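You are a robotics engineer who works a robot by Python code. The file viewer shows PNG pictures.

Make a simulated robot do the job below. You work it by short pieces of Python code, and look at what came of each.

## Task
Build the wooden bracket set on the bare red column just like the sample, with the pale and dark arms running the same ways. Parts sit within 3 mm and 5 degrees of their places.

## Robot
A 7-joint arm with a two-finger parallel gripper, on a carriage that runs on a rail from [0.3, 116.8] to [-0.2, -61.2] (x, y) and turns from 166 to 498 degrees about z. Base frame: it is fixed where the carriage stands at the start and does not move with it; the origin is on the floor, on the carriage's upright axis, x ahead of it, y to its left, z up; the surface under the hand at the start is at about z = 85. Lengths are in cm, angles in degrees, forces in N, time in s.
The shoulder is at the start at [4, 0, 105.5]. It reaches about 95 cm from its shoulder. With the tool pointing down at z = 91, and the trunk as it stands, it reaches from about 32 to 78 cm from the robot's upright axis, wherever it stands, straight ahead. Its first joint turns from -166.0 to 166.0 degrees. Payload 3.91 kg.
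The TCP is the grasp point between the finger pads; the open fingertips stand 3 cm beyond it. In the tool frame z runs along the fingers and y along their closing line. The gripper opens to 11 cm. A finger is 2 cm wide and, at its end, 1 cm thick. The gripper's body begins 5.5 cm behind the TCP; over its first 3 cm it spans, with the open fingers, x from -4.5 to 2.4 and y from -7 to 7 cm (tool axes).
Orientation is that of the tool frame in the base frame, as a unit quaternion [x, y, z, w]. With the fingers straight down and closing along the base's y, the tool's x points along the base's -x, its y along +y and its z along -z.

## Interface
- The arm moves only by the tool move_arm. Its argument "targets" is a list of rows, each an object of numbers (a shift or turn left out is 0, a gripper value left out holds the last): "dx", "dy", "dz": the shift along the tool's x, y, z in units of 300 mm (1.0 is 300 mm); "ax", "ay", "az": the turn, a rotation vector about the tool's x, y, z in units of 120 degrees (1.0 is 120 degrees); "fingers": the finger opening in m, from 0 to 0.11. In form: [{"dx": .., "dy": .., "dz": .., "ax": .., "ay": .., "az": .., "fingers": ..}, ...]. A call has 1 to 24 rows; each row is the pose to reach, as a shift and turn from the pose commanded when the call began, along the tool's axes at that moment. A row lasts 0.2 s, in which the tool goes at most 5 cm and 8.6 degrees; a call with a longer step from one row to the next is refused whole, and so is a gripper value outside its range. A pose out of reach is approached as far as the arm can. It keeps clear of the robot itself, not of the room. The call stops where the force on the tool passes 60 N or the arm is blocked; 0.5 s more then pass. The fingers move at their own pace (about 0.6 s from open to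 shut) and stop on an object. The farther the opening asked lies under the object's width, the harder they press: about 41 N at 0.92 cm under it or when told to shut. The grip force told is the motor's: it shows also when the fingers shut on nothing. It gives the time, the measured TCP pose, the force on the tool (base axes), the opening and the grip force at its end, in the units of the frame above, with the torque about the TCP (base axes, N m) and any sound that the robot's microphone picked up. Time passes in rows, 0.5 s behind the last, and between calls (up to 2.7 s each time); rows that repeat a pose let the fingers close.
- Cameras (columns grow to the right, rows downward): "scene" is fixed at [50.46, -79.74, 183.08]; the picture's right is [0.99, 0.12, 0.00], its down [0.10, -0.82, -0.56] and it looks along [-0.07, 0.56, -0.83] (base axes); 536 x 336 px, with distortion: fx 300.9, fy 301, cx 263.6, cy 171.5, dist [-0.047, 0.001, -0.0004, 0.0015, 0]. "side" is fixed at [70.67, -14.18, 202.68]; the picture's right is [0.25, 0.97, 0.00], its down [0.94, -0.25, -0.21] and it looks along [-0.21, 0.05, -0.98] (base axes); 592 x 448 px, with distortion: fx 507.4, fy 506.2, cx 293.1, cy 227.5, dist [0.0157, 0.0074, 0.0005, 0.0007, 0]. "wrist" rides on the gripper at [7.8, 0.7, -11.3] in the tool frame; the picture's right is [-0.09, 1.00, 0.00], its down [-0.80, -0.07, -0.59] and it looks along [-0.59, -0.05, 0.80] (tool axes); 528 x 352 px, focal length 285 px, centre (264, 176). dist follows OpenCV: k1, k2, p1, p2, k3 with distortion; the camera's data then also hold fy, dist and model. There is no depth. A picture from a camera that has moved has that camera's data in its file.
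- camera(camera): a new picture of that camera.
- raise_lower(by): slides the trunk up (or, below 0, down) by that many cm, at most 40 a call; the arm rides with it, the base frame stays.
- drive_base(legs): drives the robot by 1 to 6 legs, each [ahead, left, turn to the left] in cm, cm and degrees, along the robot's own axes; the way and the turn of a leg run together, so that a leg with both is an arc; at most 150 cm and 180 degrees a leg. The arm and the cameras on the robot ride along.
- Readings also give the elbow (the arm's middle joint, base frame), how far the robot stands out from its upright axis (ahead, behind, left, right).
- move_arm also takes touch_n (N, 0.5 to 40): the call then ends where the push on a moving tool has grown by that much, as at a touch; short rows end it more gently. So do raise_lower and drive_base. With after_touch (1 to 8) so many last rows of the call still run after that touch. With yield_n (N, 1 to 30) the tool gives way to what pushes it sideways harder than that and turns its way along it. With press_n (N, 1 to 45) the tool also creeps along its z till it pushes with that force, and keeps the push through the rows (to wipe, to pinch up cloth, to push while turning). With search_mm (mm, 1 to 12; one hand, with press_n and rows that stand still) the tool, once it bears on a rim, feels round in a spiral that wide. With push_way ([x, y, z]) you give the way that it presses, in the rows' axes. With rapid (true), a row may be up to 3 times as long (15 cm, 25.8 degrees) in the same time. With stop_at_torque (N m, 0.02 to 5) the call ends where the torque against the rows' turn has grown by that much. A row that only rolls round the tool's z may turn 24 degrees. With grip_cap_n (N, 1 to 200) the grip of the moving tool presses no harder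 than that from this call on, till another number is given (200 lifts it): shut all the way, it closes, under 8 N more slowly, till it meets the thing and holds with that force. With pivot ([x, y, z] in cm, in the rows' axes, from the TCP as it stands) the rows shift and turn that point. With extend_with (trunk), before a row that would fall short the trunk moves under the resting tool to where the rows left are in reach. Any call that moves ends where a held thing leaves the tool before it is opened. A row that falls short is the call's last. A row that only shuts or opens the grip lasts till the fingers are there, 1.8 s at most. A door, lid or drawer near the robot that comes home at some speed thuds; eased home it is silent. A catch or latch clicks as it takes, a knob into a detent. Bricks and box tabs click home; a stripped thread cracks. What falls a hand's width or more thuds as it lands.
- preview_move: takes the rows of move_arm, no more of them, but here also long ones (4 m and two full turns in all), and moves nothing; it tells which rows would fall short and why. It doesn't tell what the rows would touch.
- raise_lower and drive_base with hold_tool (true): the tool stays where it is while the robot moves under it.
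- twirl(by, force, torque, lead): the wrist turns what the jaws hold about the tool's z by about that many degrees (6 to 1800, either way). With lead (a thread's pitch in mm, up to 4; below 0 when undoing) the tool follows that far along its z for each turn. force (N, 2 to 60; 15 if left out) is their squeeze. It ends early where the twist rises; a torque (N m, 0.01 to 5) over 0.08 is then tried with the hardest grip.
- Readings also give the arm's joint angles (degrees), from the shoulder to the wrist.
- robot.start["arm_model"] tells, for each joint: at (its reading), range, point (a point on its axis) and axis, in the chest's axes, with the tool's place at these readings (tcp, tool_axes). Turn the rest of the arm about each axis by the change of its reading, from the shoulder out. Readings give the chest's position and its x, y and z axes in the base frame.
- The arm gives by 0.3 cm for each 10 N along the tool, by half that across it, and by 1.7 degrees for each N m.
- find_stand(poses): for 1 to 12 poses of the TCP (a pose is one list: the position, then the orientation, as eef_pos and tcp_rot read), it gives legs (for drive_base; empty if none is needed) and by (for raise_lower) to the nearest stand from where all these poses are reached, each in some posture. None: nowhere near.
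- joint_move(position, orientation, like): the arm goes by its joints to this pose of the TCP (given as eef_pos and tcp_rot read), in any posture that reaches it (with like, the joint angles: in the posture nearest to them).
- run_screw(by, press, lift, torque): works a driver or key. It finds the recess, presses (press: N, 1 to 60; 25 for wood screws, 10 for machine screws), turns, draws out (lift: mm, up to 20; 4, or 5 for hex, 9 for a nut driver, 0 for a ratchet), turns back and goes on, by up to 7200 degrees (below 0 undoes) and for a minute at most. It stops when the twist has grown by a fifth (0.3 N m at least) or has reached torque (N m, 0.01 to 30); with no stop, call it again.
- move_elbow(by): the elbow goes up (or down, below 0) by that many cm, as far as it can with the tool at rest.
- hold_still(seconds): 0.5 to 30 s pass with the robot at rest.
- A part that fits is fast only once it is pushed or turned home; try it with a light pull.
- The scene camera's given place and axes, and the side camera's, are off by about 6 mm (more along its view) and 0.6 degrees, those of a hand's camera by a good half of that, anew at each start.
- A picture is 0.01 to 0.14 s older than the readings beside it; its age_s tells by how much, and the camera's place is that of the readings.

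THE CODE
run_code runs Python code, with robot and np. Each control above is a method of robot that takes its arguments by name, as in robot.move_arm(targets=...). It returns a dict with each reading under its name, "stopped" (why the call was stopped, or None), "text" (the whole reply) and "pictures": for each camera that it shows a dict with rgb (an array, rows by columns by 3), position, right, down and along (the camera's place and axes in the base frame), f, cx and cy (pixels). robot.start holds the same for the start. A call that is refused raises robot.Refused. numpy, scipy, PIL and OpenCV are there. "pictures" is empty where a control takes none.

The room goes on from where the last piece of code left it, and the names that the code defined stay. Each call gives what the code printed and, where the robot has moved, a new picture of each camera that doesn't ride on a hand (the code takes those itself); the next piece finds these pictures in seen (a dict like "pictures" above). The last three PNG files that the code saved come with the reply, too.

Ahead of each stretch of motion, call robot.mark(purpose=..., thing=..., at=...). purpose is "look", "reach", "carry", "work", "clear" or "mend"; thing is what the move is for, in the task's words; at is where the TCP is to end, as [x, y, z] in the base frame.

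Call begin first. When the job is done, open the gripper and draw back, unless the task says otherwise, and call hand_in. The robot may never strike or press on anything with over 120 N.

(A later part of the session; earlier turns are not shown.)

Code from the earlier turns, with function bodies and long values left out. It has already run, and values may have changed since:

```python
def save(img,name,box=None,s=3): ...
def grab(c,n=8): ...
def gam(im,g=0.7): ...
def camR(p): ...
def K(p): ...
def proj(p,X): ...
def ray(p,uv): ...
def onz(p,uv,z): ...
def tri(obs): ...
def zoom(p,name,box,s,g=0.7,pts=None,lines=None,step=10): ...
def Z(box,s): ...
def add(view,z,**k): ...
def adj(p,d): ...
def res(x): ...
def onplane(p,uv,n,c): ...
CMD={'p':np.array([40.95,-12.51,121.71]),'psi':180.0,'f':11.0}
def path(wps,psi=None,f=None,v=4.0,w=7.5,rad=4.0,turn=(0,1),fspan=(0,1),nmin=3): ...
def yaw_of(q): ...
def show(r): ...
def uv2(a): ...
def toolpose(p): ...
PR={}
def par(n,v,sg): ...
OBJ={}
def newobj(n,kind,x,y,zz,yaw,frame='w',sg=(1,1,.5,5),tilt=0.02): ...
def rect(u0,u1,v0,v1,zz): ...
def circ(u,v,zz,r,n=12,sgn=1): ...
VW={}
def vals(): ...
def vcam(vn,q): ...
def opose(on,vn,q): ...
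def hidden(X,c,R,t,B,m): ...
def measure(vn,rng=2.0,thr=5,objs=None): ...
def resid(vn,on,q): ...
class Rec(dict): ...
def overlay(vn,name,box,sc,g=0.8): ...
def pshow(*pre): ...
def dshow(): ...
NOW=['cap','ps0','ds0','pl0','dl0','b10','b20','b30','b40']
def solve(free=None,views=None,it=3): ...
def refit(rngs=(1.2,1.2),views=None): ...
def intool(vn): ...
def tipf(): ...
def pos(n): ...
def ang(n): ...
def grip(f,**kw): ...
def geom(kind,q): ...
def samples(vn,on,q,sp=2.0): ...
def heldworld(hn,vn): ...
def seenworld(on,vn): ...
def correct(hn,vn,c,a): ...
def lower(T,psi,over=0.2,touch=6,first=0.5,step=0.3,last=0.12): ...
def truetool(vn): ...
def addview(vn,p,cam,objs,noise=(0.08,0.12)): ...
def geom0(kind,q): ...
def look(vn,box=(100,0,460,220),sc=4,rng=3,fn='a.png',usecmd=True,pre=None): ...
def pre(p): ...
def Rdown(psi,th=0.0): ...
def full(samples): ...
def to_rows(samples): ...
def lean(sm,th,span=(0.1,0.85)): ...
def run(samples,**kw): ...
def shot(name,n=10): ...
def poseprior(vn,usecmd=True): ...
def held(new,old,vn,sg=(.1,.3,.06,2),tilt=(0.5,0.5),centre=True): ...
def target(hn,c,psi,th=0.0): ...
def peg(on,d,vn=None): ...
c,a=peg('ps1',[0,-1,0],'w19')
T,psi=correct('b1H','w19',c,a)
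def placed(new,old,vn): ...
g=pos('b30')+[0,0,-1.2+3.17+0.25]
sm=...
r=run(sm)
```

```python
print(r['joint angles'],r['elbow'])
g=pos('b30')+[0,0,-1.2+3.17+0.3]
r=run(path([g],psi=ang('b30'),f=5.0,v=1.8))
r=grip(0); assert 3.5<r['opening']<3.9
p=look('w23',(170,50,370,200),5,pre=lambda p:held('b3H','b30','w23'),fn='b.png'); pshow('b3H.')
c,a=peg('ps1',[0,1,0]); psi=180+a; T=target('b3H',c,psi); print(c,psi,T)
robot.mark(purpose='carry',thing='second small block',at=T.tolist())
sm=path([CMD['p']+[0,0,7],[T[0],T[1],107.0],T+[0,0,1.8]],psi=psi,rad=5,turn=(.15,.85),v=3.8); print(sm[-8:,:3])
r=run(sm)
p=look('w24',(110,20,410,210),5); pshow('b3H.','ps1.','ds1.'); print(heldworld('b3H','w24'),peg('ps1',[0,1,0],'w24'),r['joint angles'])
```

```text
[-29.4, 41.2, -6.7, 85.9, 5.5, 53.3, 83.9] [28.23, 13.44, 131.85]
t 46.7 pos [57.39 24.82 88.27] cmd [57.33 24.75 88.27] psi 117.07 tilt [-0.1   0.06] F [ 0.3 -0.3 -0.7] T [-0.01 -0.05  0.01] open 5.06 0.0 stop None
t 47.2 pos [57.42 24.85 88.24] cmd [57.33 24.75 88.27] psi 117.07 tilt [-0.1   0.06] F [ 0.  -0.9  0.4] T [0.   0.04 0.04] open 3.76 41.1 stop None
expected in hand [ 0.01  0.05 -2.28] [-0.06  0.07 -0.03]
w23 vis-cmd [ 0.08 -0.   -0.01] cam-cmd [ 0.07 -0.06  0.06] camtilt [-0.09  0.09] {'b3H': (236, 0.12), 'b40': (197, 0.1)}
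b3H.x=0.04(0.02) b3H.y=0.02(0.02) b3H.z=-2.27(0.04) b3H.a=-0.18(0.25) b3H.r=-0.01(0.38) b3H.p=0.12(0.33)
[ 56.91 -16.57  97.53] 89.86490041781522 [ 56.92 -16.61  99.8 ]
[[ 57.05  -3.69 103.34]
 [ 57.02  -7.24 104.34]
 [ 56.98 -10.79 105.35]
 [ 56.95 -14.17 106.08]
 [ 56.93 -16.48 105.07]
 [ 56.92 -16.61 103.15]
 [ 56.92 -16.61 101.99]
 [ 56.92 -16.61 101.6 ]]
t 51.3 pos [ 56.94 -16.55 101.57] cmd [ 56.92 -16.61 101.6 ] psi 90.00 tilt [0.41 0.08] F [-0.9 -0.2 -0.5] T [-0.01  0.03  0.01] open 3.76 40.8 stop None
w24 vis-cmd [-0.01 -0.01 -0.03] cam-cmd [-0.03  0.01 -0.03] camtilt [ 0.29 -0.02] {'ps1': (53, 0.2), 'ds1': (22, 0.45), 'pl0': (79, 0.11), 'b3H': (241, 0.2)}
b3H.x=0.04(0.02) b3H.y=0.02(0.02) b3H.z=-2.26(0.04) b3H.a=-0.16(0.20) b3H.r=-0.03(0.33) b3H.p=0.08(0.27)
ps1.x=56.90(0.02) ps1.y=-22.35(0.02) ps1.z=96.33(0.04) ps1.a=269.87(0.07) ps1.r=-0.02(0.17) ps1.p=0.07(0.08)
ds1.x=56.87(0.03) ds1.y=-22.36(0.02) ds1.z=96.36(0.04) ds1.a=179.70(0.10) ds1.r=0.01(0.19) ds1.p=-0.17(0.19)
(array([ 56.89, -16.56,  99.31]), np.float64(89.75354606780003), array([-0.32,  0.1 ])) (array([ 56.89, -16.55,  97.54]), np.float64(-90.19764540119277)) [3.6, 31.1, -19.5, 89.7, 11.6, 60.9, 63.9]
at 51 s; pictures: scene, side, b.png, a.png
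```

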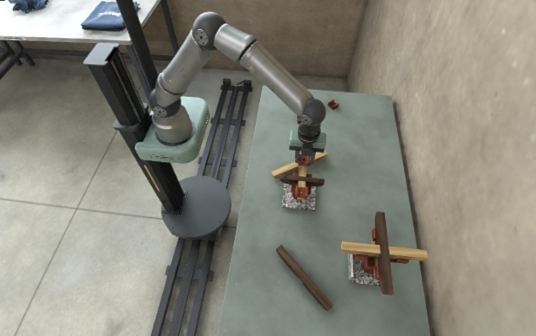

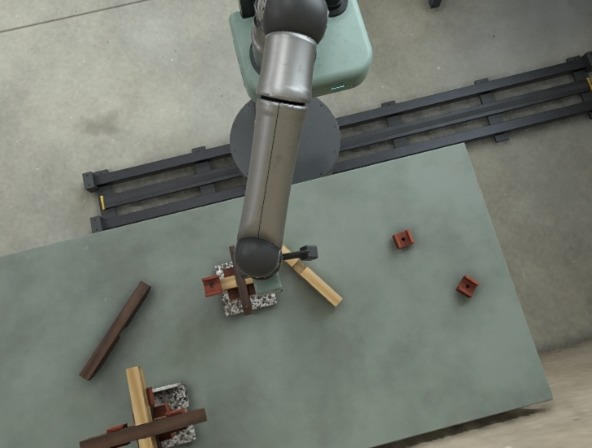

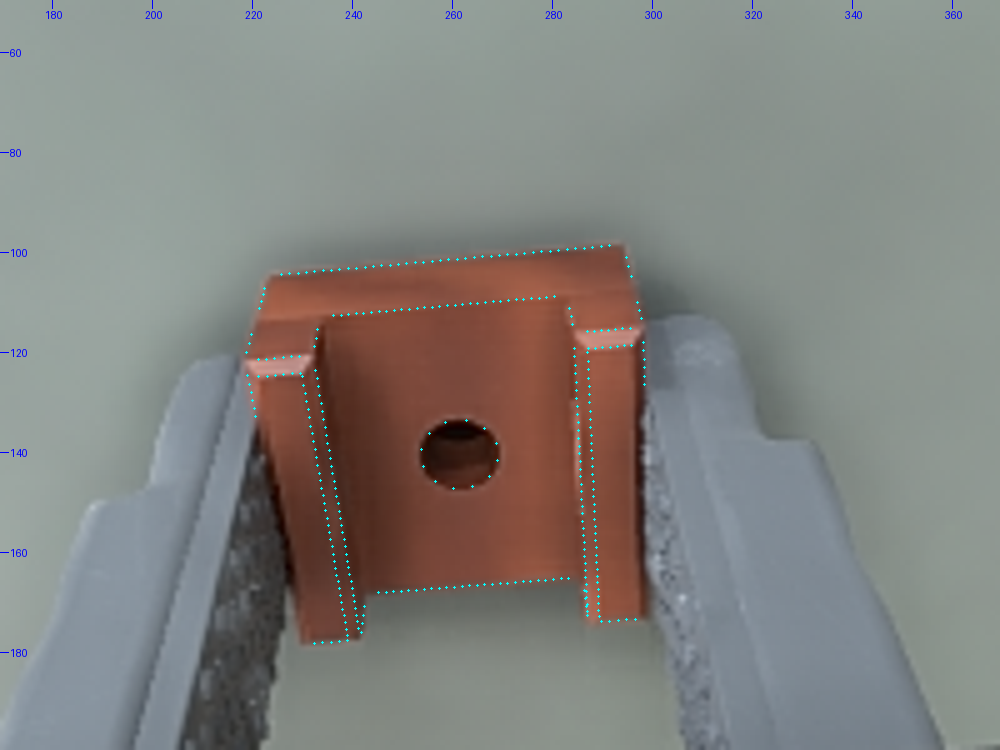

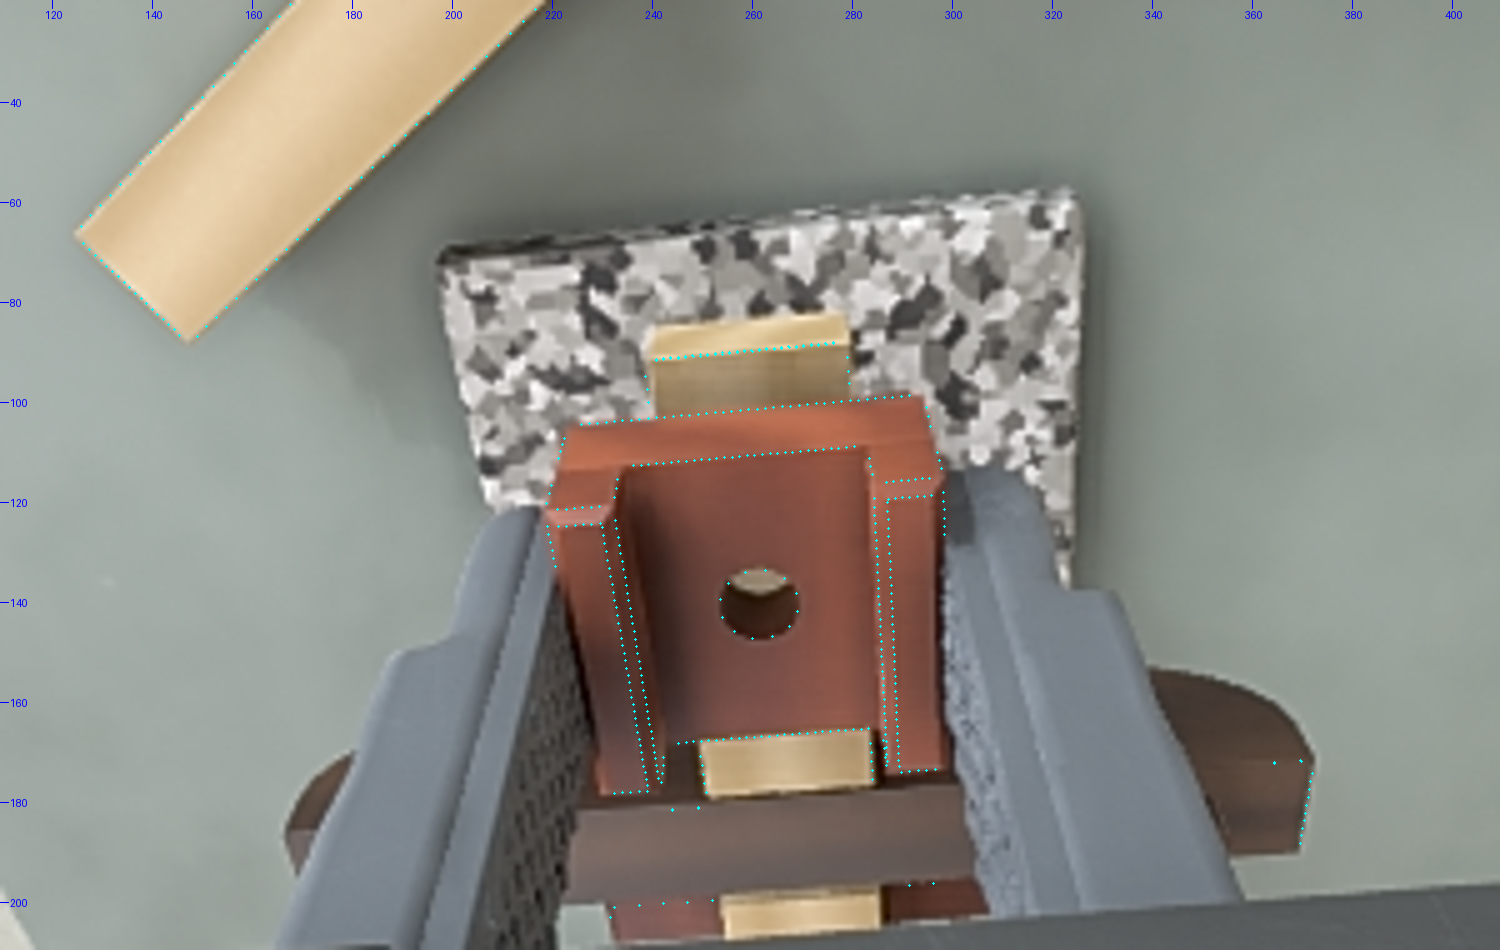

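```python
c,a=peg('ps1',[0,1,0],'w24'); T,psi=correct('b3H','w24',c,a); print(T,psi)
robot.mark(purpose='carry',thing='second small block',at=T.tolist())
r=lower(T,psi,over=-0.04,touch=4.5,first=0.35,step=0.3,last=0.2)
p=look('w25',(110,20,410,210),5,usecmd=False); print(heldworld('b3H','w25'),peg('ps1',[0,1,0],'w25'))
```

```text
[ 56.93 -16.61  99.83] 89.9137089488224
t 52.8 pos [ 57.02 -16.56  99.82] cmd [ 56.93 -16.61  99.87] psi 90.00 tilt [0.24 0.08] F [-0.4  0.3 -0.1] T [ 0.02 -0.03 -0.01] open 3.76 41.1 stop None
w25 vis-cmd [ 0.   -0.04  0.02] cam-cmd [0.06 0.01 0.04] camtilt [0.36 0.09] {'ps1': (20, 0.2), 'ds1': (17, 0.69), 'pl0': (82, 0.09), 'b3H': (217, 0.2)}
(array([ 56.97, -16.56,  97.65]), np.float64(89.78270719798519), array([-0.43, -0.  ])) (array([ 56.98, -16.52,  97.55]), np.float64(-90.18095265281222))
at 53 s; pictures: scene, side, a.png
```

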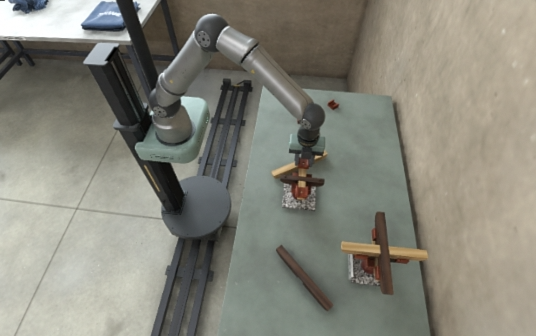

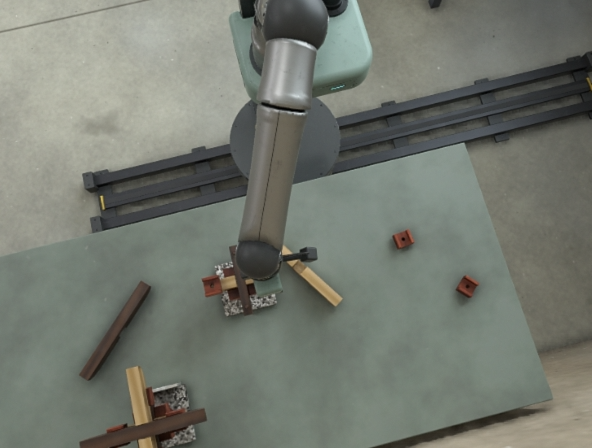

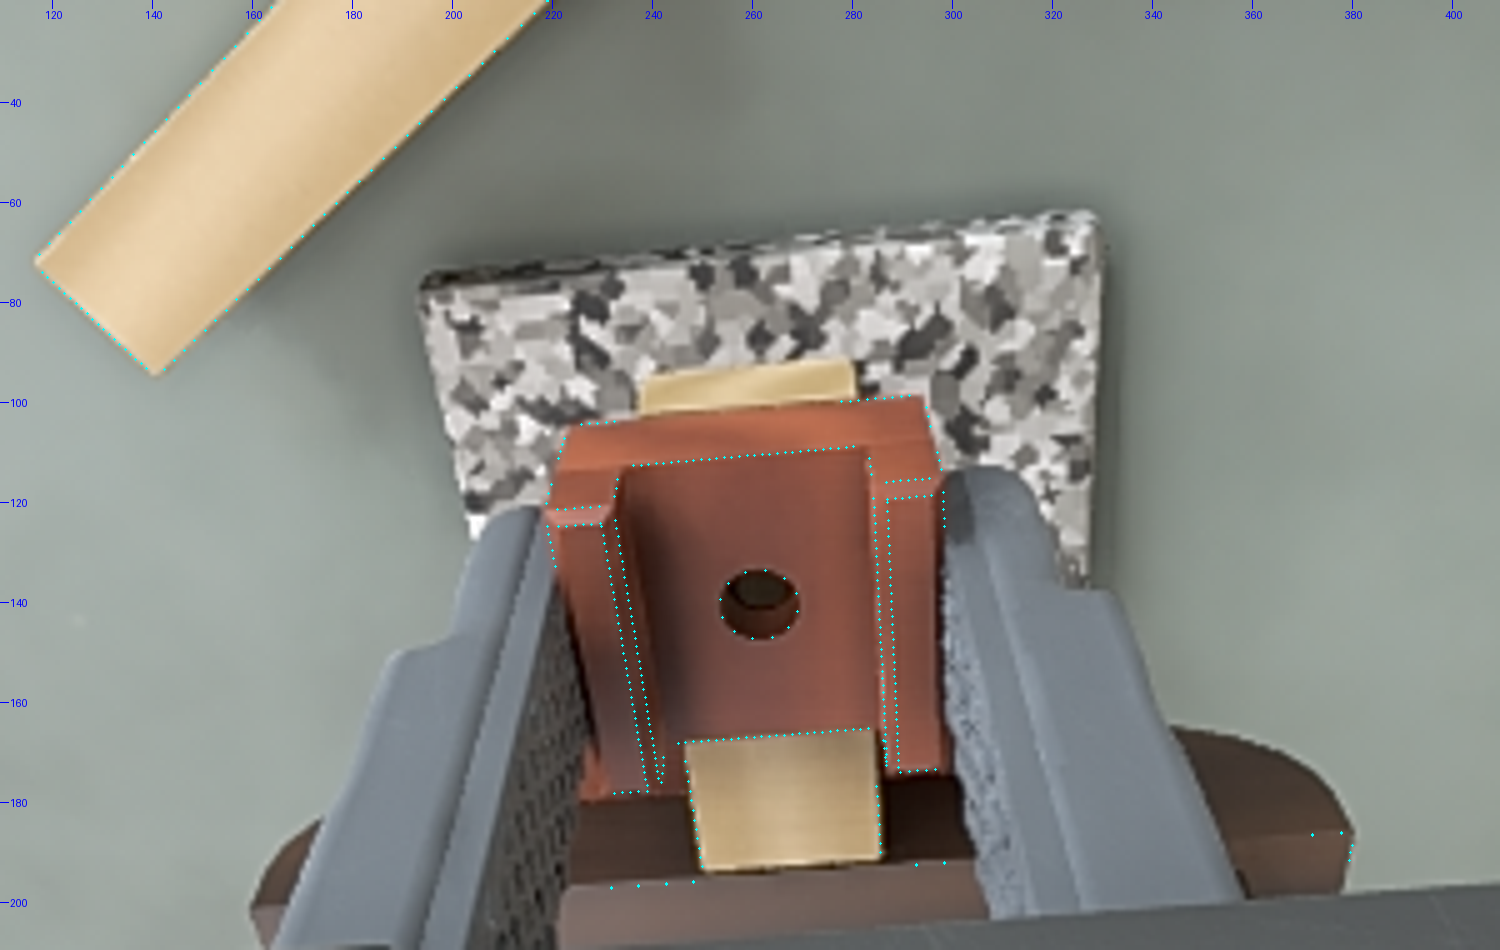

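```python
robot.mark(purpose='clear',thing='second small block',at=CMD['p'].tolist())
r=grip(5.4)
p=look('w26',(150,20,450,210),4,usecmd=False,pre=lambda p:placed('b31','b3H','w26'),fn='b.png'); pshow('b31.'); print(peg('ps1',[0,1,0]))
assert abs(pos('b31')[2]-97.53)<.15 and abs(ang('b31')-89.85)<1.2
g=pos('b20')+[0,0,-1.2+3.17+0.32]; print(g)
robot.mark(purpose='reach',thing='third small block',at=g.tolist())
sm=path([CMD['p']+[0,0,7],[g[0],g[1],97],g],psi=180+ang('b20'),f=5.6,rad=4,v=4.2,w=8.2,turn=(.18,.85)); print(sm)
assert np.all(np.abs(sm[sm[:,2]<g[2]+3][:,3]-sm[-1,3])<2.5)
r=run(sm)
p=look('w27',(150,40,400,210),5); pshow('b20.'); print(truetool('w27')-pos('b20'))
```

```text
t 53.4 pos [ 57.01 -16.57  99.79] cmd [ 56.93 -16.61  99.87] psi 90.00 tilt [0.24 0.08] F [-0.9  0.8 -0.4] T [ 0.    0.01 -0.01] open 5.45 0.1 stop None
w26 vis-cmd [ 0.   -0.04 -0.01] cam-cmd [ 0.04 -0.    0.01] camtilt [0.36 0.1 ] {'cap': (14, 0.33), 'ps1': (22, 0.17), 'ds1': (22, 0.67), 'pl0': (82, 0.09), 'b31': (249, 0.12)}
b31.x=56.93(0.02) b31.y=-16.61(0.03) b31.z=97.47(0.06) b31.a=89.84(0.26) b31.r=-0.10(0.45) b31.p=0.04(0.39)
(array([ 56.93, -16.56,  97.53]), np.float64(-90.12401282988692))
[55.79 15.83 88.29]
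[[ 56.93 -16.61 100.15  89.91   5.41]
 [ 56.93 -16.61 101.    89.91   5.42]
 [ 56.93 -16.61 102.41  89.91   5.43]
 [ 56.92 -16.51 104.38  90.01   5.44]
 [ 56.86 -14.78 105.98  92.77   5.45]
 [ 56.76 -11.91 105.44  99.34   5.46]
 [ 56.66  -9.07 104.57 107.43   5.47]
 [ 56.56  -6.24 103.71 115.52   5.48]
 [ 56.46  -3.4  102.85 123.61   5.49]
 [ 56.36  -0.57 101.99 131.7    5.5 ]
 [ 56.26   2.27 101.13 139.79   5.5 ]
 [ 56.17   5.1  100.26 147.89   5.51]
 [ 56.07   7.94  99.4  155.98   5.52]
 [ 55.97  10.77  98.54 164.07   5.53]
 [ 55.87  13.53  97.49 172.16   5.54]
 [ 55.8   15.42  95.3  180.12   5.55]
 [ 55.79  15.83  92.81 185.3    5.56]
 [ 55.79  15.83  90.83 186.68   5.57]
 [ 55.79  15.83  89.42 186.68   5.58]
 [ 55.79  15.83  88.57 186.68   5.59]
 [ 55.79  15.83  88.29 186.68   5.6 ]]
t 57.9 pos [55.77 15.96 88.24] cmd [55.79 15.83 88.29] psi 186.65 tilt [0.23 0.01] F [-0.4  0.   0.1] T [-0.01  0.01  0.03] open 5.45 0.1 stop None
w27 vis-cmd [ 0.    0.05 -0.05] cam-cmd [-0.04  0.04 -0.09] camtilt [0.27 0.02] {'b20': (270, 0.2)}
b20.x=55.78(0.02) b20.y=15.83(0.02) b20.z=86.00(0.04) b20.a=6.64(0.12)
[0.01 0.05 2.23]
at 58 s; pictures: scene, side, b.png, a.png
```

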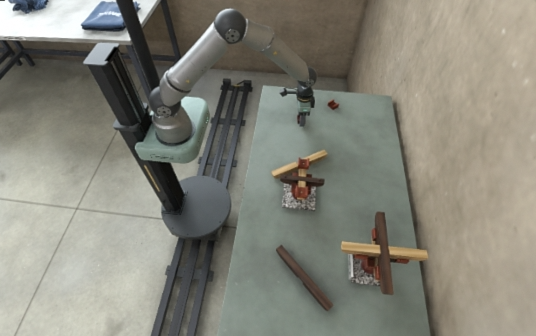

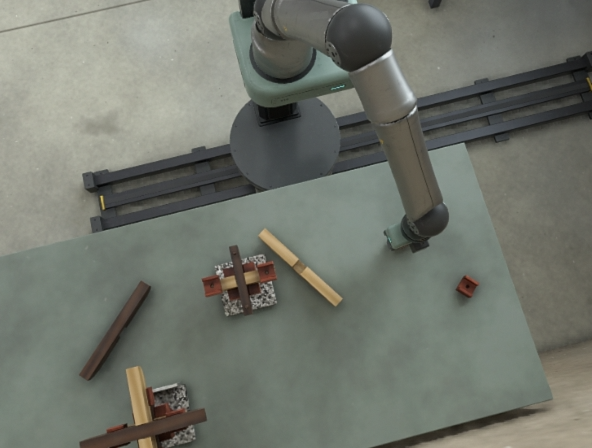

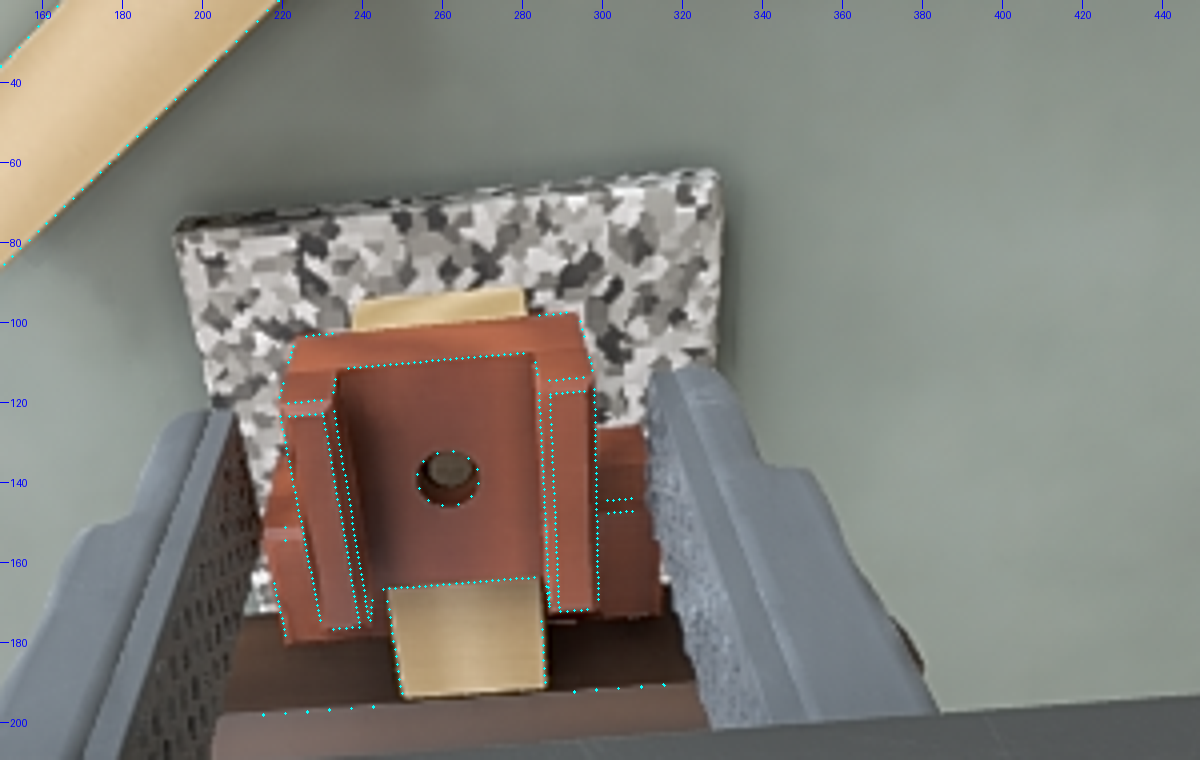

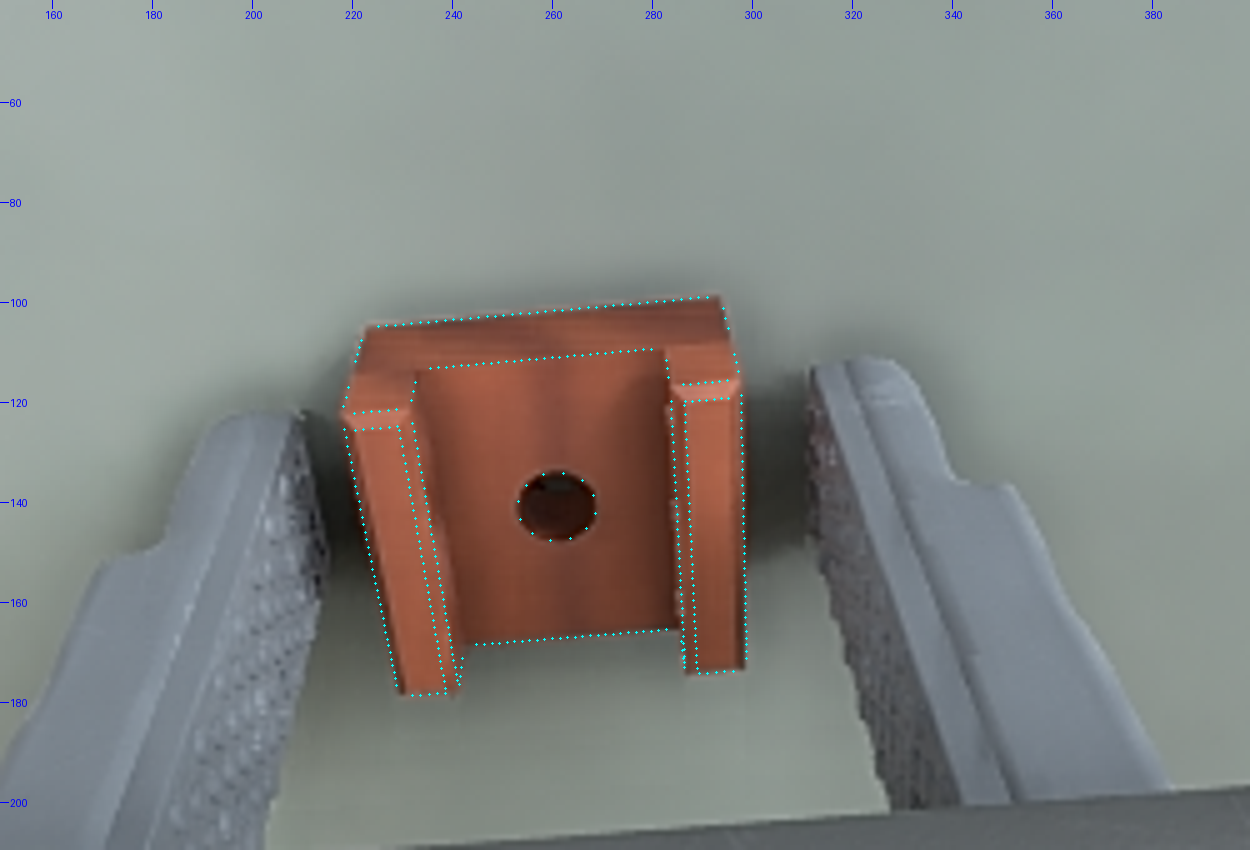

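```python
r=grip(0); assert 3.5<r['opening']<3.9
p=look('w28',(170,50,370,200),5,pre=lambda p:held('b2H','b20','w28')); pshow('b2H.')
c,a=peg('ds1',[-1,0,0]); psi=a; T=target('b2H',c,psi); print(c,psi,T)
robot.mark(purpose='carry',thing='third small block',at=T.tolist())
sm=path([CMD['p']+[0,0,7],[T[0],T[1],107.0],T+[0,0,1.8]],psi=psi,rad=5,turn=(.15,.85),v=3.8)
r=run(sm)
p=look('w29',(110,20,410,210),5); pshow('b2H.','ps1.','ds1.'); print(heldworld('b2H','w29'),peg('ds1',[-1,0,0],'w29'),r['joint angles'])
```

```text
t 58.5 pos [55.78 15.95 88.24] cmd [55.79 15.83 88.29] psi 186.65 tilt [ 0.24 -0.1 ] F [-0.5  0.   0.4] T [-0.03  0.01 -0.03] open 3.73 41.3 stop None
expected in hand [ 0.    0.05 -2.24] [-0.01 -0.17 -0.05]
w28 vis-cmd [-0.02  0.05 -0.05] cam-cmd [-0.04  0.03 -0.09] camtilt [0.28 0.02] {'b2H': (238, 0.18)}
b2H.x=0.04(0.02) b2H.y=0.02(0.02) b2H.z=-2.22(0.04) b2H.a=0.33(0.25) b2H.r=-0.08(0.38) b2H.p=-0.10(0.33)
[ 51.11 -22.31  97.54] 179.6880736811517 [ 51.15 -22.29  99.76]
t 62.4 pos [ 51.19 -22.37 101.58] cmd [ 51.15 -22.29 101.56] psi 179.77 tilt [ 0.23 -0.  ] F [0.6 0.5 0.4] T [-0.02 -0.03  0.02] open 3.77 40.9 stop None
w29 vis-cmd [ 0.08 -0.04 -0.03] cam-cmd [ 0.02 -0.04 -0.01] camtilt [ 0.25 -0.08] {'ps1': (32, 0.19), 'ds1': (29, 0.68), 'pl0': (305, 0.11), 'dl0': (107, 0.1), 'b11': (14, 0.11), 'b2H': (240, 0.2), 'b31': (49, 0.11)}
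b2H.x=0.04(0.02) b2H.y=0.02(0.01) b2H.z=-2.21(0.03) b2H.a=0.27(0.19) b2H.r=-0.07(0.32) b2H.p=-0.13(0.27)
ps1.x=56.91(0.02) ps1.y=-22.34(0.02) ps1.z=96.32(0.03) ps1.a=269.88(0.07) ps1.r=-0.06(0.16) ps1.p=0.06(0.08)
ds1.x=56.90(0.02) ds1.y=-22.35(0.02) ds1.z=96.33(0.04) ds1.a=179.68(0.09) ds1.r=0.06(0.19) ds1.p=-0.15(0.17)
(array([ 51.13, -22.36,  99.34]), np.float64(180.07651507065714), array([-0.12,  0.01])) (array([ 51.05, -22.32,  97.55]), np.float64(179.69625335255392)) [22.7, 25.5, -3.4, 97.0, 1.9, 57.3, -26.6]
at 62 s; pictures: scene, side, a.png
```

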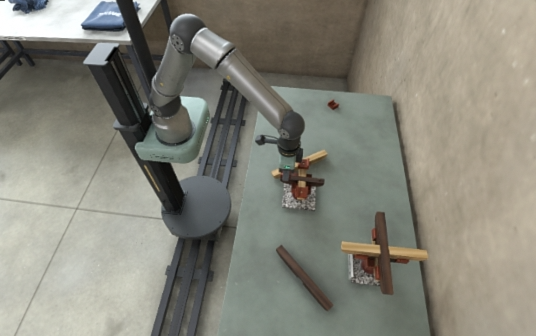

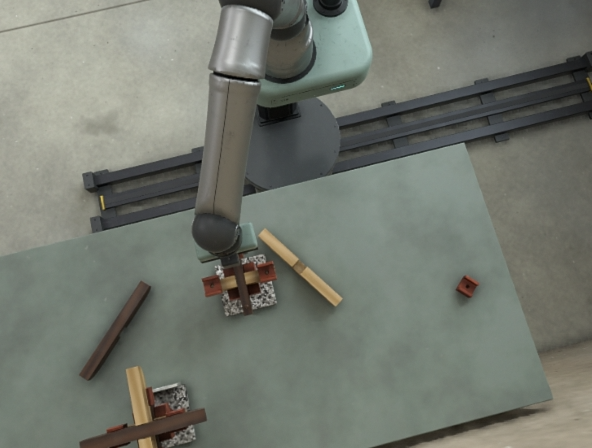

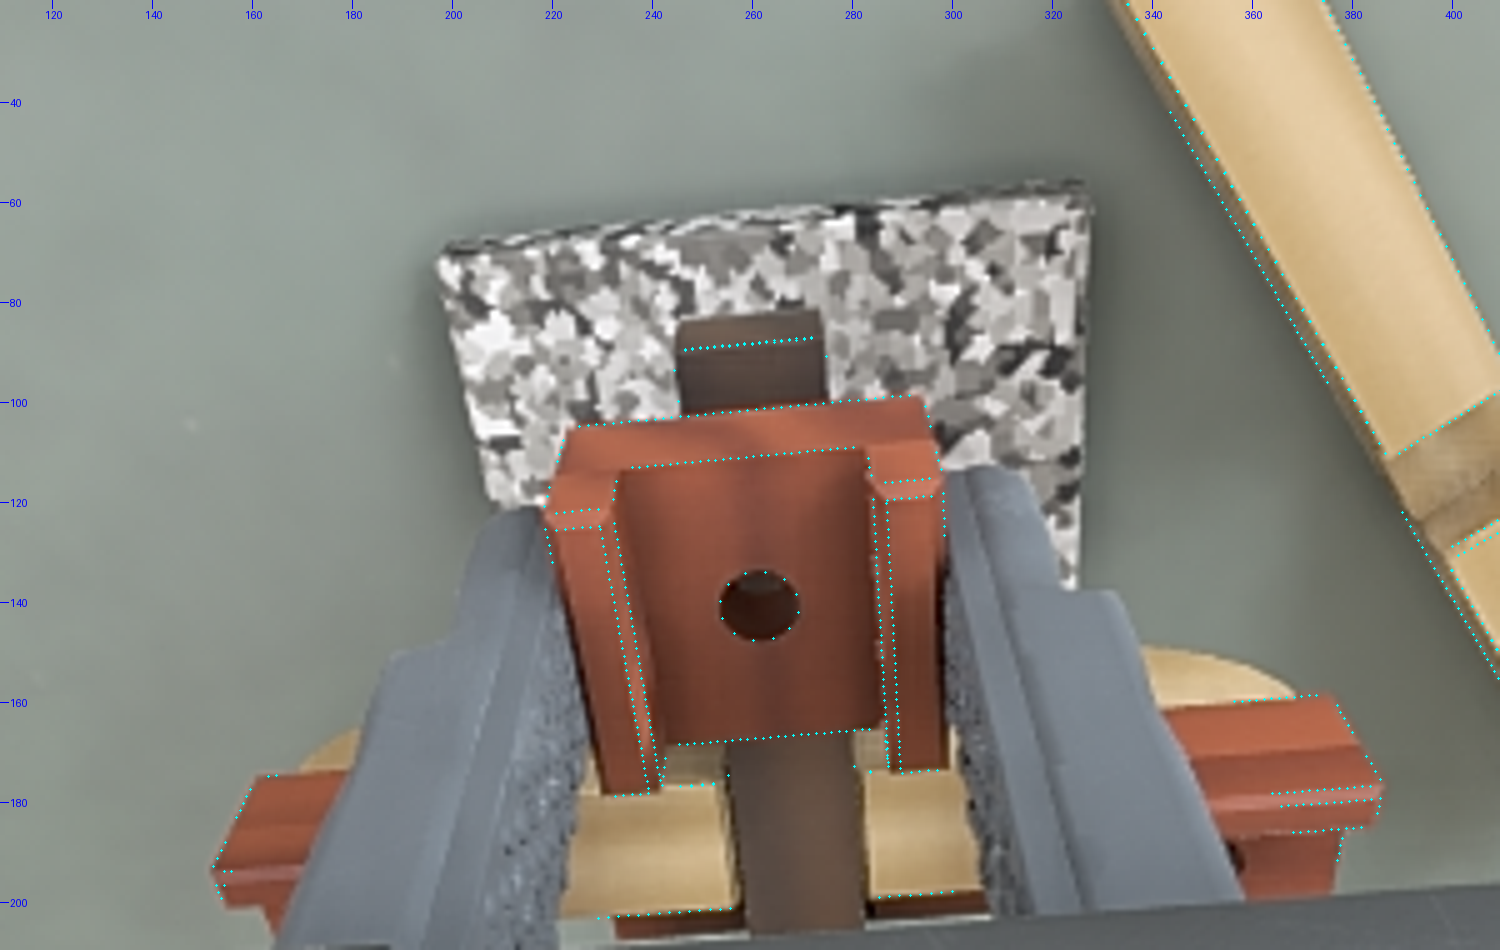

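```python
def fork(new,old,since):
    newobj(new,OBJ[old][0],*pos(old),ang(old),sg=(.06,.06,.03,.3),tilt=0.15); NOW[NOW.index(old)]=new; vs=[]
    for vn in VW:
        if vn[0]=='w' and int(vn[1:])>=since: VW[vn]['objs']=[new if o==old else o for o in VW[vn]['objs']]; VW[vn]['obs'].pop(old,None); vs.append(vn)
    refit((1.5,1.2),views=vs)
fork('ds3','ds1',21); pshow('ds1.','ds3.'); print(np.round(resid('w29','ds3',vals()),1))
c,a=peg('ds3',[-1,0,0],'w29'); T,psi=correct('b2H','w29',c,a); psi+=0.1; print(T,psi)
assert np.linalg.norm((T-CMD['p'])[:2])<.2
robot.mark(purpose='carry',thing='third small block',at=T.tolist())
r=lower(T,psi,over=-0.03,touch=4.5,first=0.35,step=0.3,last=0.2)
p=look('w30',(110,20,410,210),5,usecmd=False); print(heldworld('b2H','w30'),peg('ds3',[-1,0,0],'w30'))
```

```text
ds1.x=56.89(0.03) ds1.y=-22.36(0.02) ds1.z=96.37(0.03) ds1.a=179.72(0.11) ds1.r=0.03(0.21) ds1.p=-0.11(0.24)
ds3.x=56.90(0.02) ds3.y=-22.32(0.02) ds3.z=96.32(0.02) ds3.a=179.69(0.14) ds3.r=0.01(0.14) ds3.p=-0.06(0.13)
[ 0.8  1.3  1.1  0.9  0.5 -0.4  1.1  0.9  0.8  0.7  1.3 -0.1  0.1  0.2  1.   0.2  1.3  1.1  0.7 -0.2 -0.6  1.2  1.   0.9 -0.1 -0.  -1.1]
[ 51.06 -22.24  99.76] 179.44156318446497
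t 64.2 pos [ 51.06 -22.18  99.74] cmd [ 51.06 -22.24  99.79] psi 179.31 tilt [ 0.23 -0.  ] F [-0.2  0.2  0.4] T [-0.01  0.    0.01] open 3.77 40.9 stop None
w30 vis-cmd [0.03 0.01 0.06] cam-cmd [-0.11 -0.07  0.1 ] camtilt [0.21 0.05] {'ps1': (34, 0.25), 'ds3': (10, 0.41), 'pl0': (299, 0.1), 'dl0': (75, 0.1), 'b11': (7, 0.08), 'b2H': (241, 0.2), 'b31': (16, 0.1)}
(array([ 50.92, -22.33,  97.68]), np.float64(179.5905672482107), array([-0.04, -0.02])) (array([ 50.98, -22.37,  97.56]), np.float64(179.7386566936933))
at 64 s; pictures: scene, side, a.png
```

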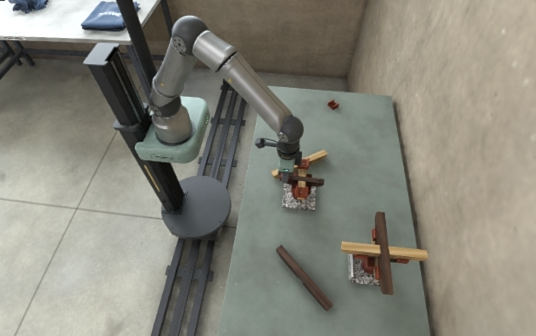

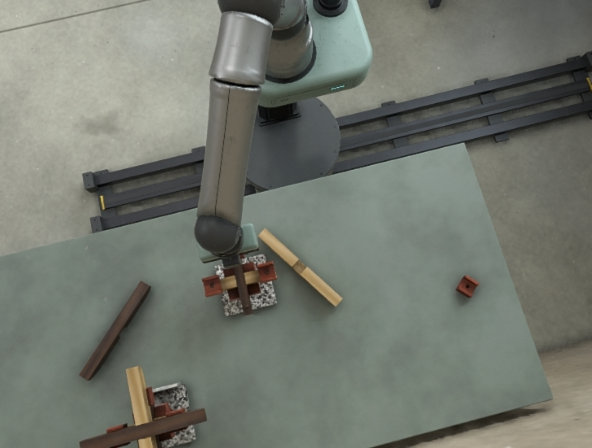

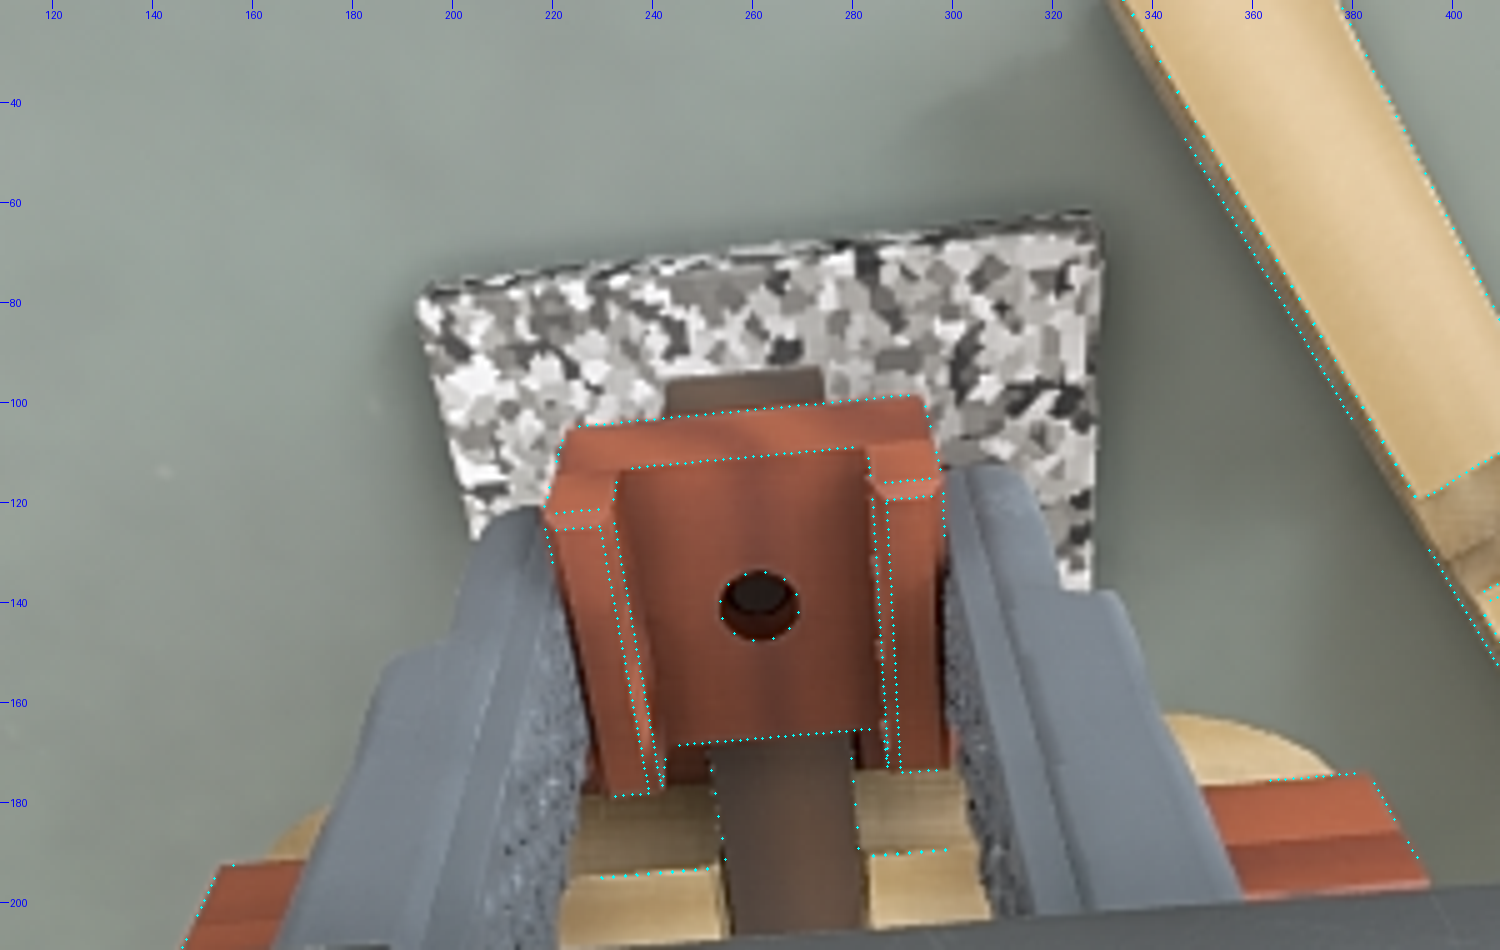

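```python
robot.mark(purpose='clear',thing='third small block',at=CMD['p'].tolist())
r=grip(5.5)
p=look('w31',(150,20,450,210),4,usecmd=False,pre=lambda p:placed('b21','b2H','w31'),fn='b.png'); pshow('b21.'); print(peg('ds3',[-1,0,0]))
assert abs(pos('b21')[2]-97.53)<.15 and abs(ang('b21')-179.7)<1.2
g=pos('b40')+[0,0,-1.2+3.17+0.32]; print(g)
sm=path([CMD['p']+[0,0,7],[g[0],g[1],97],g],psi=180+ang('b40'),rad=4,v=4.4,w=8.2,turn=(.18,.8)); print(sm[:7])
t=robot.preview_move(targets=to_rows(sm))['text']; print(t,len(sm)); assert 'every row is in reach' in t
robot.mark(purpose='reach',thing='fourth small block',at=g.tolist())
r=run(sm)
p=look('w32',(150,40,400,210),5); pshow('b40.'); print(truetool('w32')-pos('b40'),r['joint angles'],r['chest position'])
```

```text
t 64.8 pos [ 51.05 -22.18  99.74] cmd [ 51.06 -22.24  99.79] psi 179.31 tilt [ 0.23 -0.  ] F [0.  0.2 0.4] T [-0.01 -0.01  0.02] open 5.52 0.2 stop None
w31 vis-cmd [0.02 0.01 0.05] cam-cmd [-0.12 -0.07  0.09] camtilt [0.2  0.05] {'cap': (14, 0.2), 'ps1': (62, 0.3), 'ds3': (8, 0.16), 'pl0': (297, 0.1), 'dl0': (74, 0.1), 'b21': (260, 0.18)}
b21.x=51.07(0.03) b21.y=-22.27(0.02) b21.z=97.51(0.04) b21.a=179.49(0.25) b21.r=-0.02(0.46) b21.p=0.06(0.40)
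(array([ 51.11, -22.29,  97.52]), np.float64(179.6910511024039))
[69.98 26.77 88.3 ]
[[ 51.06 -22.24 100.19 179.44   5.5 ]
 [ 51.06 -22.24 101.39 179.44   5.5 ]
 [ 51.07 -22.24 103.39 179.44   5.5 ]
 [ 51.47 -21.19 105.82 179.49   5.5 ]
 [ 52.74 -17.91 105.92 180.93   5.5 ]
 [ 54.22 -14.07 105.16 184.3    5.5 ]
 [ 55.71 -10.21 104.39 188.2    5.5 ]]
every row is in reach 21
t 69.3 pos [70.08 26.75 88.35] cmd [69.98 26.77 88.3 ] psi 222.45 tilt [-0.04  0.11] F [ 0.2 -0.4 -0.2] T [-0.02  0.01 -0.02] open 5.52 0.0 stop None
w32 vis-cmd [ 0.02 -0.04  0.05] cam-cmd [-0.03 -0.23  0.18] camtilt [-0.    0.15] {'b40': (276, 0.18)}
b40.x=69.98(0.03) b40.y=26.76(0.03) b40.z=86.01(0.03) b40.a=42.64(0.16)
[ 0.01 -0.03  2.34] [-18.3, 65.8, 10.0, 44.8, -9.5, 69.9, -16.8] [-0.03, -0.01, 105.44]
at 69 s; pictures: scene, side, b.png, a.png
```

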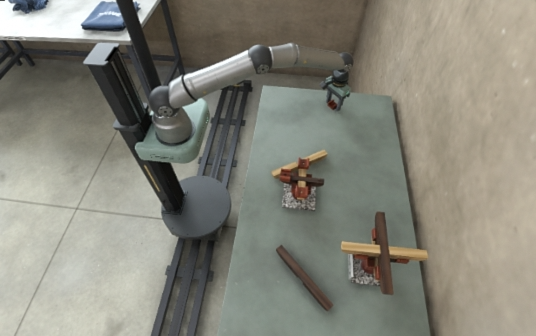

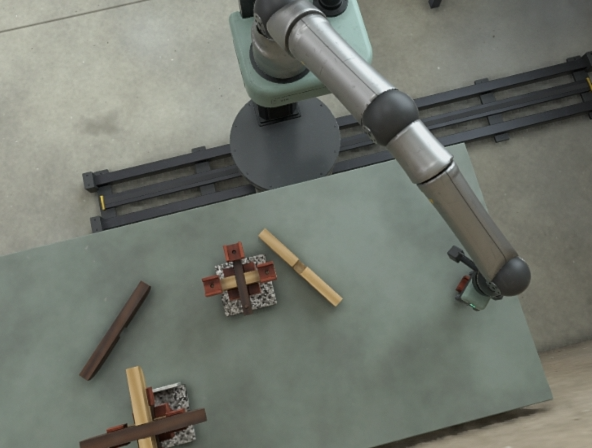

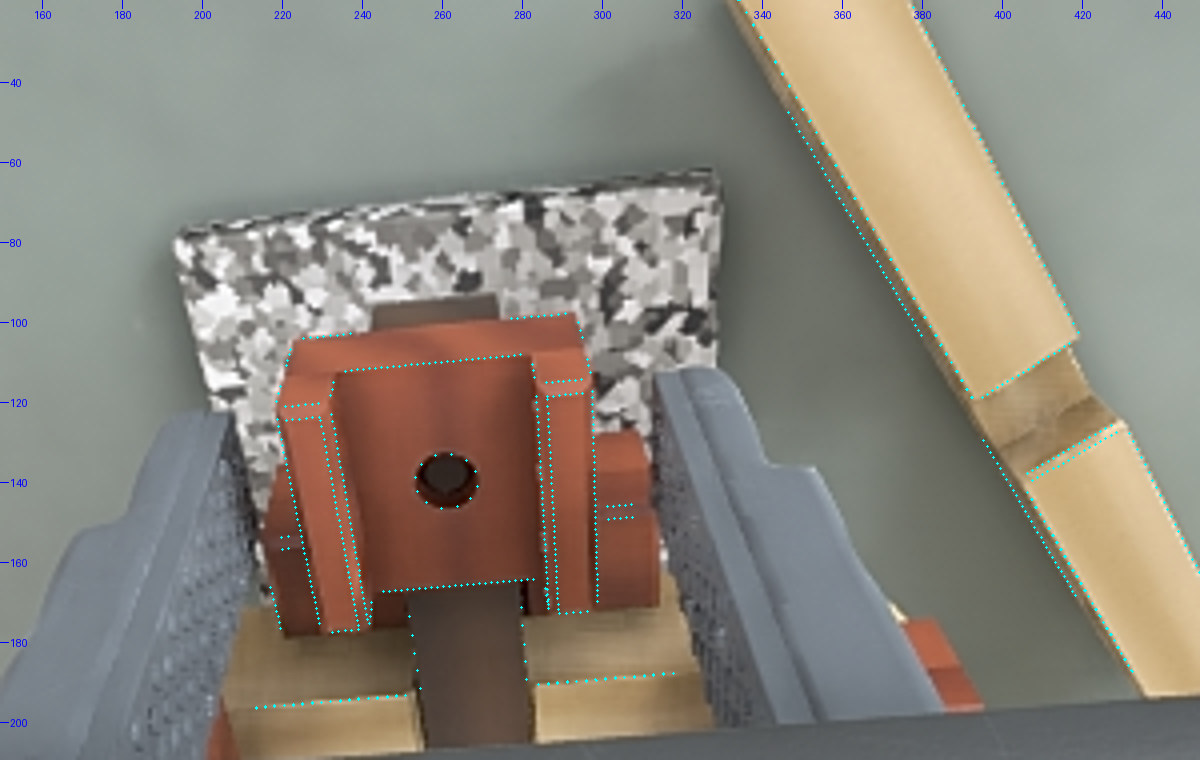

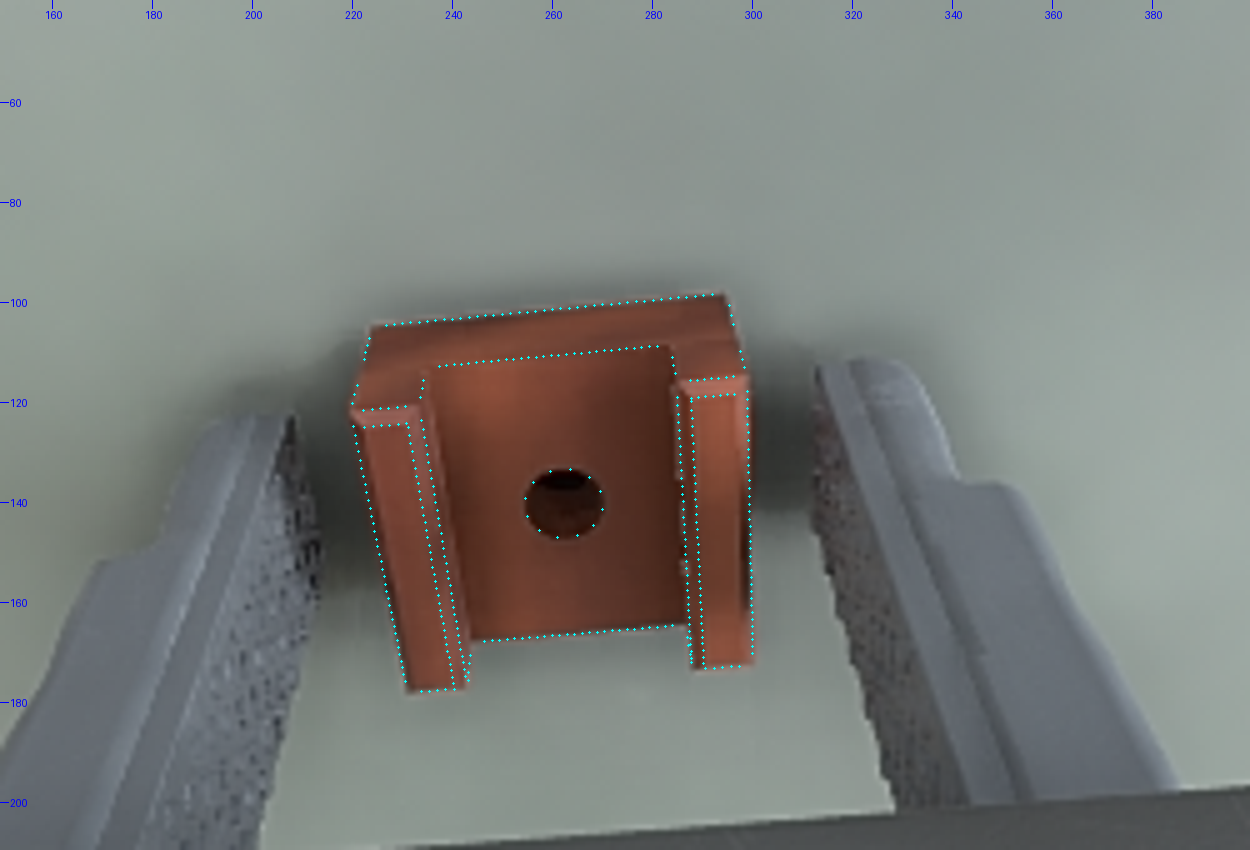

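```python
r=grip(0); assert 3.5<r['opening']<3.9
p=look('w33',(170,50,370,200),5,pre=lambda p:held('b4H','b40','w33')); pshow('b4H.')
c,a=peg('ds3',[1,0,0]); psi=a; T=target('b4H',c,psi); print(c,psi,T)
robot.mark(purpose='carry',thing='fourth small block',at=T.tolist())
sm=path([CMD['p']+[0,0,6],[T[0],T[1],106.5],T+[0,0,1.8]],psi=psi,rad=5,turn=(.15,.8),v=4.0)
r=run(sm)
p=look('w34',(80,0,430,210),4.4); pshow('b4H.','ps1.','ds3.','b11.','b31.'); print(heldworld('b4H','w34'),peg('ds3',[1,0,0],'w34'),r['joint angles'])
```

```text
t 69.9 pos [70.08 26.73 88.37] cmd [69.98 26.77 88.3 ] psi 222.45 tilt [-0.04  0.11] F [ 0.1 -0.2  0.3] T [0.03 0.   0.03] open 3.69 41.2 stop None
expected in hand [-0.04 -0.07 -2.38] [ 0.13 -0.06  0.07]
w33 vis-cmd [ 0.03 -0.1   0.09] cam-cmd [-0.02 -0.25  0.2 ] camtilt [0.03 0.16] {'b4H': (240, 0.19)}
b4H.x=-0.02(0.02) b4H.y=0.02(0.01) b4H.z=-2.34(0.03) b4H.a=0.17(0.25) b4H.r=0.07(0.38) b4H.p=-0.07(0.33)
[ 62.68 -22.35  97.51] 179.68463362258578 [ 62.66 -22.33  99.85]
t 74.2 pos [ 62.57 -22.42 101.77] cmd [ 62.66 -22.33 101.65] psi 179.77 tilt [ 0.11 -0.11] F [ 0.8 -0.4  0.3] T [ 0.   -0.01  0.03] open 3.73 40.6 stop None
w34 vis-cmd [-0.1  -0.01  0.08] cam-cmd [-0.18 -0.2   0.13] camtilt [ 0.07 -0.19] {'cap': (62, 0.11), 'ps1': (37, 0.39), 'ds3': (16, 0.29), 'pl0': (148, 0.1), 'b11': (183, 0.11), 'b31': (163, 0.1), 'b4H': (242, 0.19)}
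b4H.x=-0.01(0.02) b4H.y=0.02(0.01) b4H.z=-2.33(0.03) b4H.a=0.15(0.19) b4H.r=0.10(0.32) b4H.p=-0.10(0.27)
ps1.x=56.91(0.02) ps1.y=-22.35(0.02) ps1.z=96.32(0.02) ps1.a=269.82(0.06) ps1.r=-0.05(0.16) ps1.p=0.05(0.07)
ds3.x=56.90(0.02) ds3.y=-22.35(0.02) ds3.z=96.31(0.02) ds3.a=179.51(0.11) ds3.r=0.00(0.14) ds3.p=-0.03(0.13)
b11.x=56.85(0.02) b11.y=-28.20(0.02) b11.z=97.54(0.03) b11.a=89.56(0.18) b11.r=0.16(0.21) b11.p=0.16(0.27)
b31.x=56.93(0.02) b31.y=-16.59(0.02) b31.z=97.53(0.03) b31.a=89.88(0.17) b31.r=-0.18(0.34) b31.p=-0.12(0.31)
(array([ 62.5 , -22.56,  99.44]), np.float64(179.85308217270503), array([0.03, 0.28])) (array([ 62.59, -22.59,  97.55]), np.float64(179.50657049113673)) [21.3, 41.0, 0.8, 70.3, -0.7, 68.6, -20.1]
at 74 s; pictures: scene, side, a.png
```

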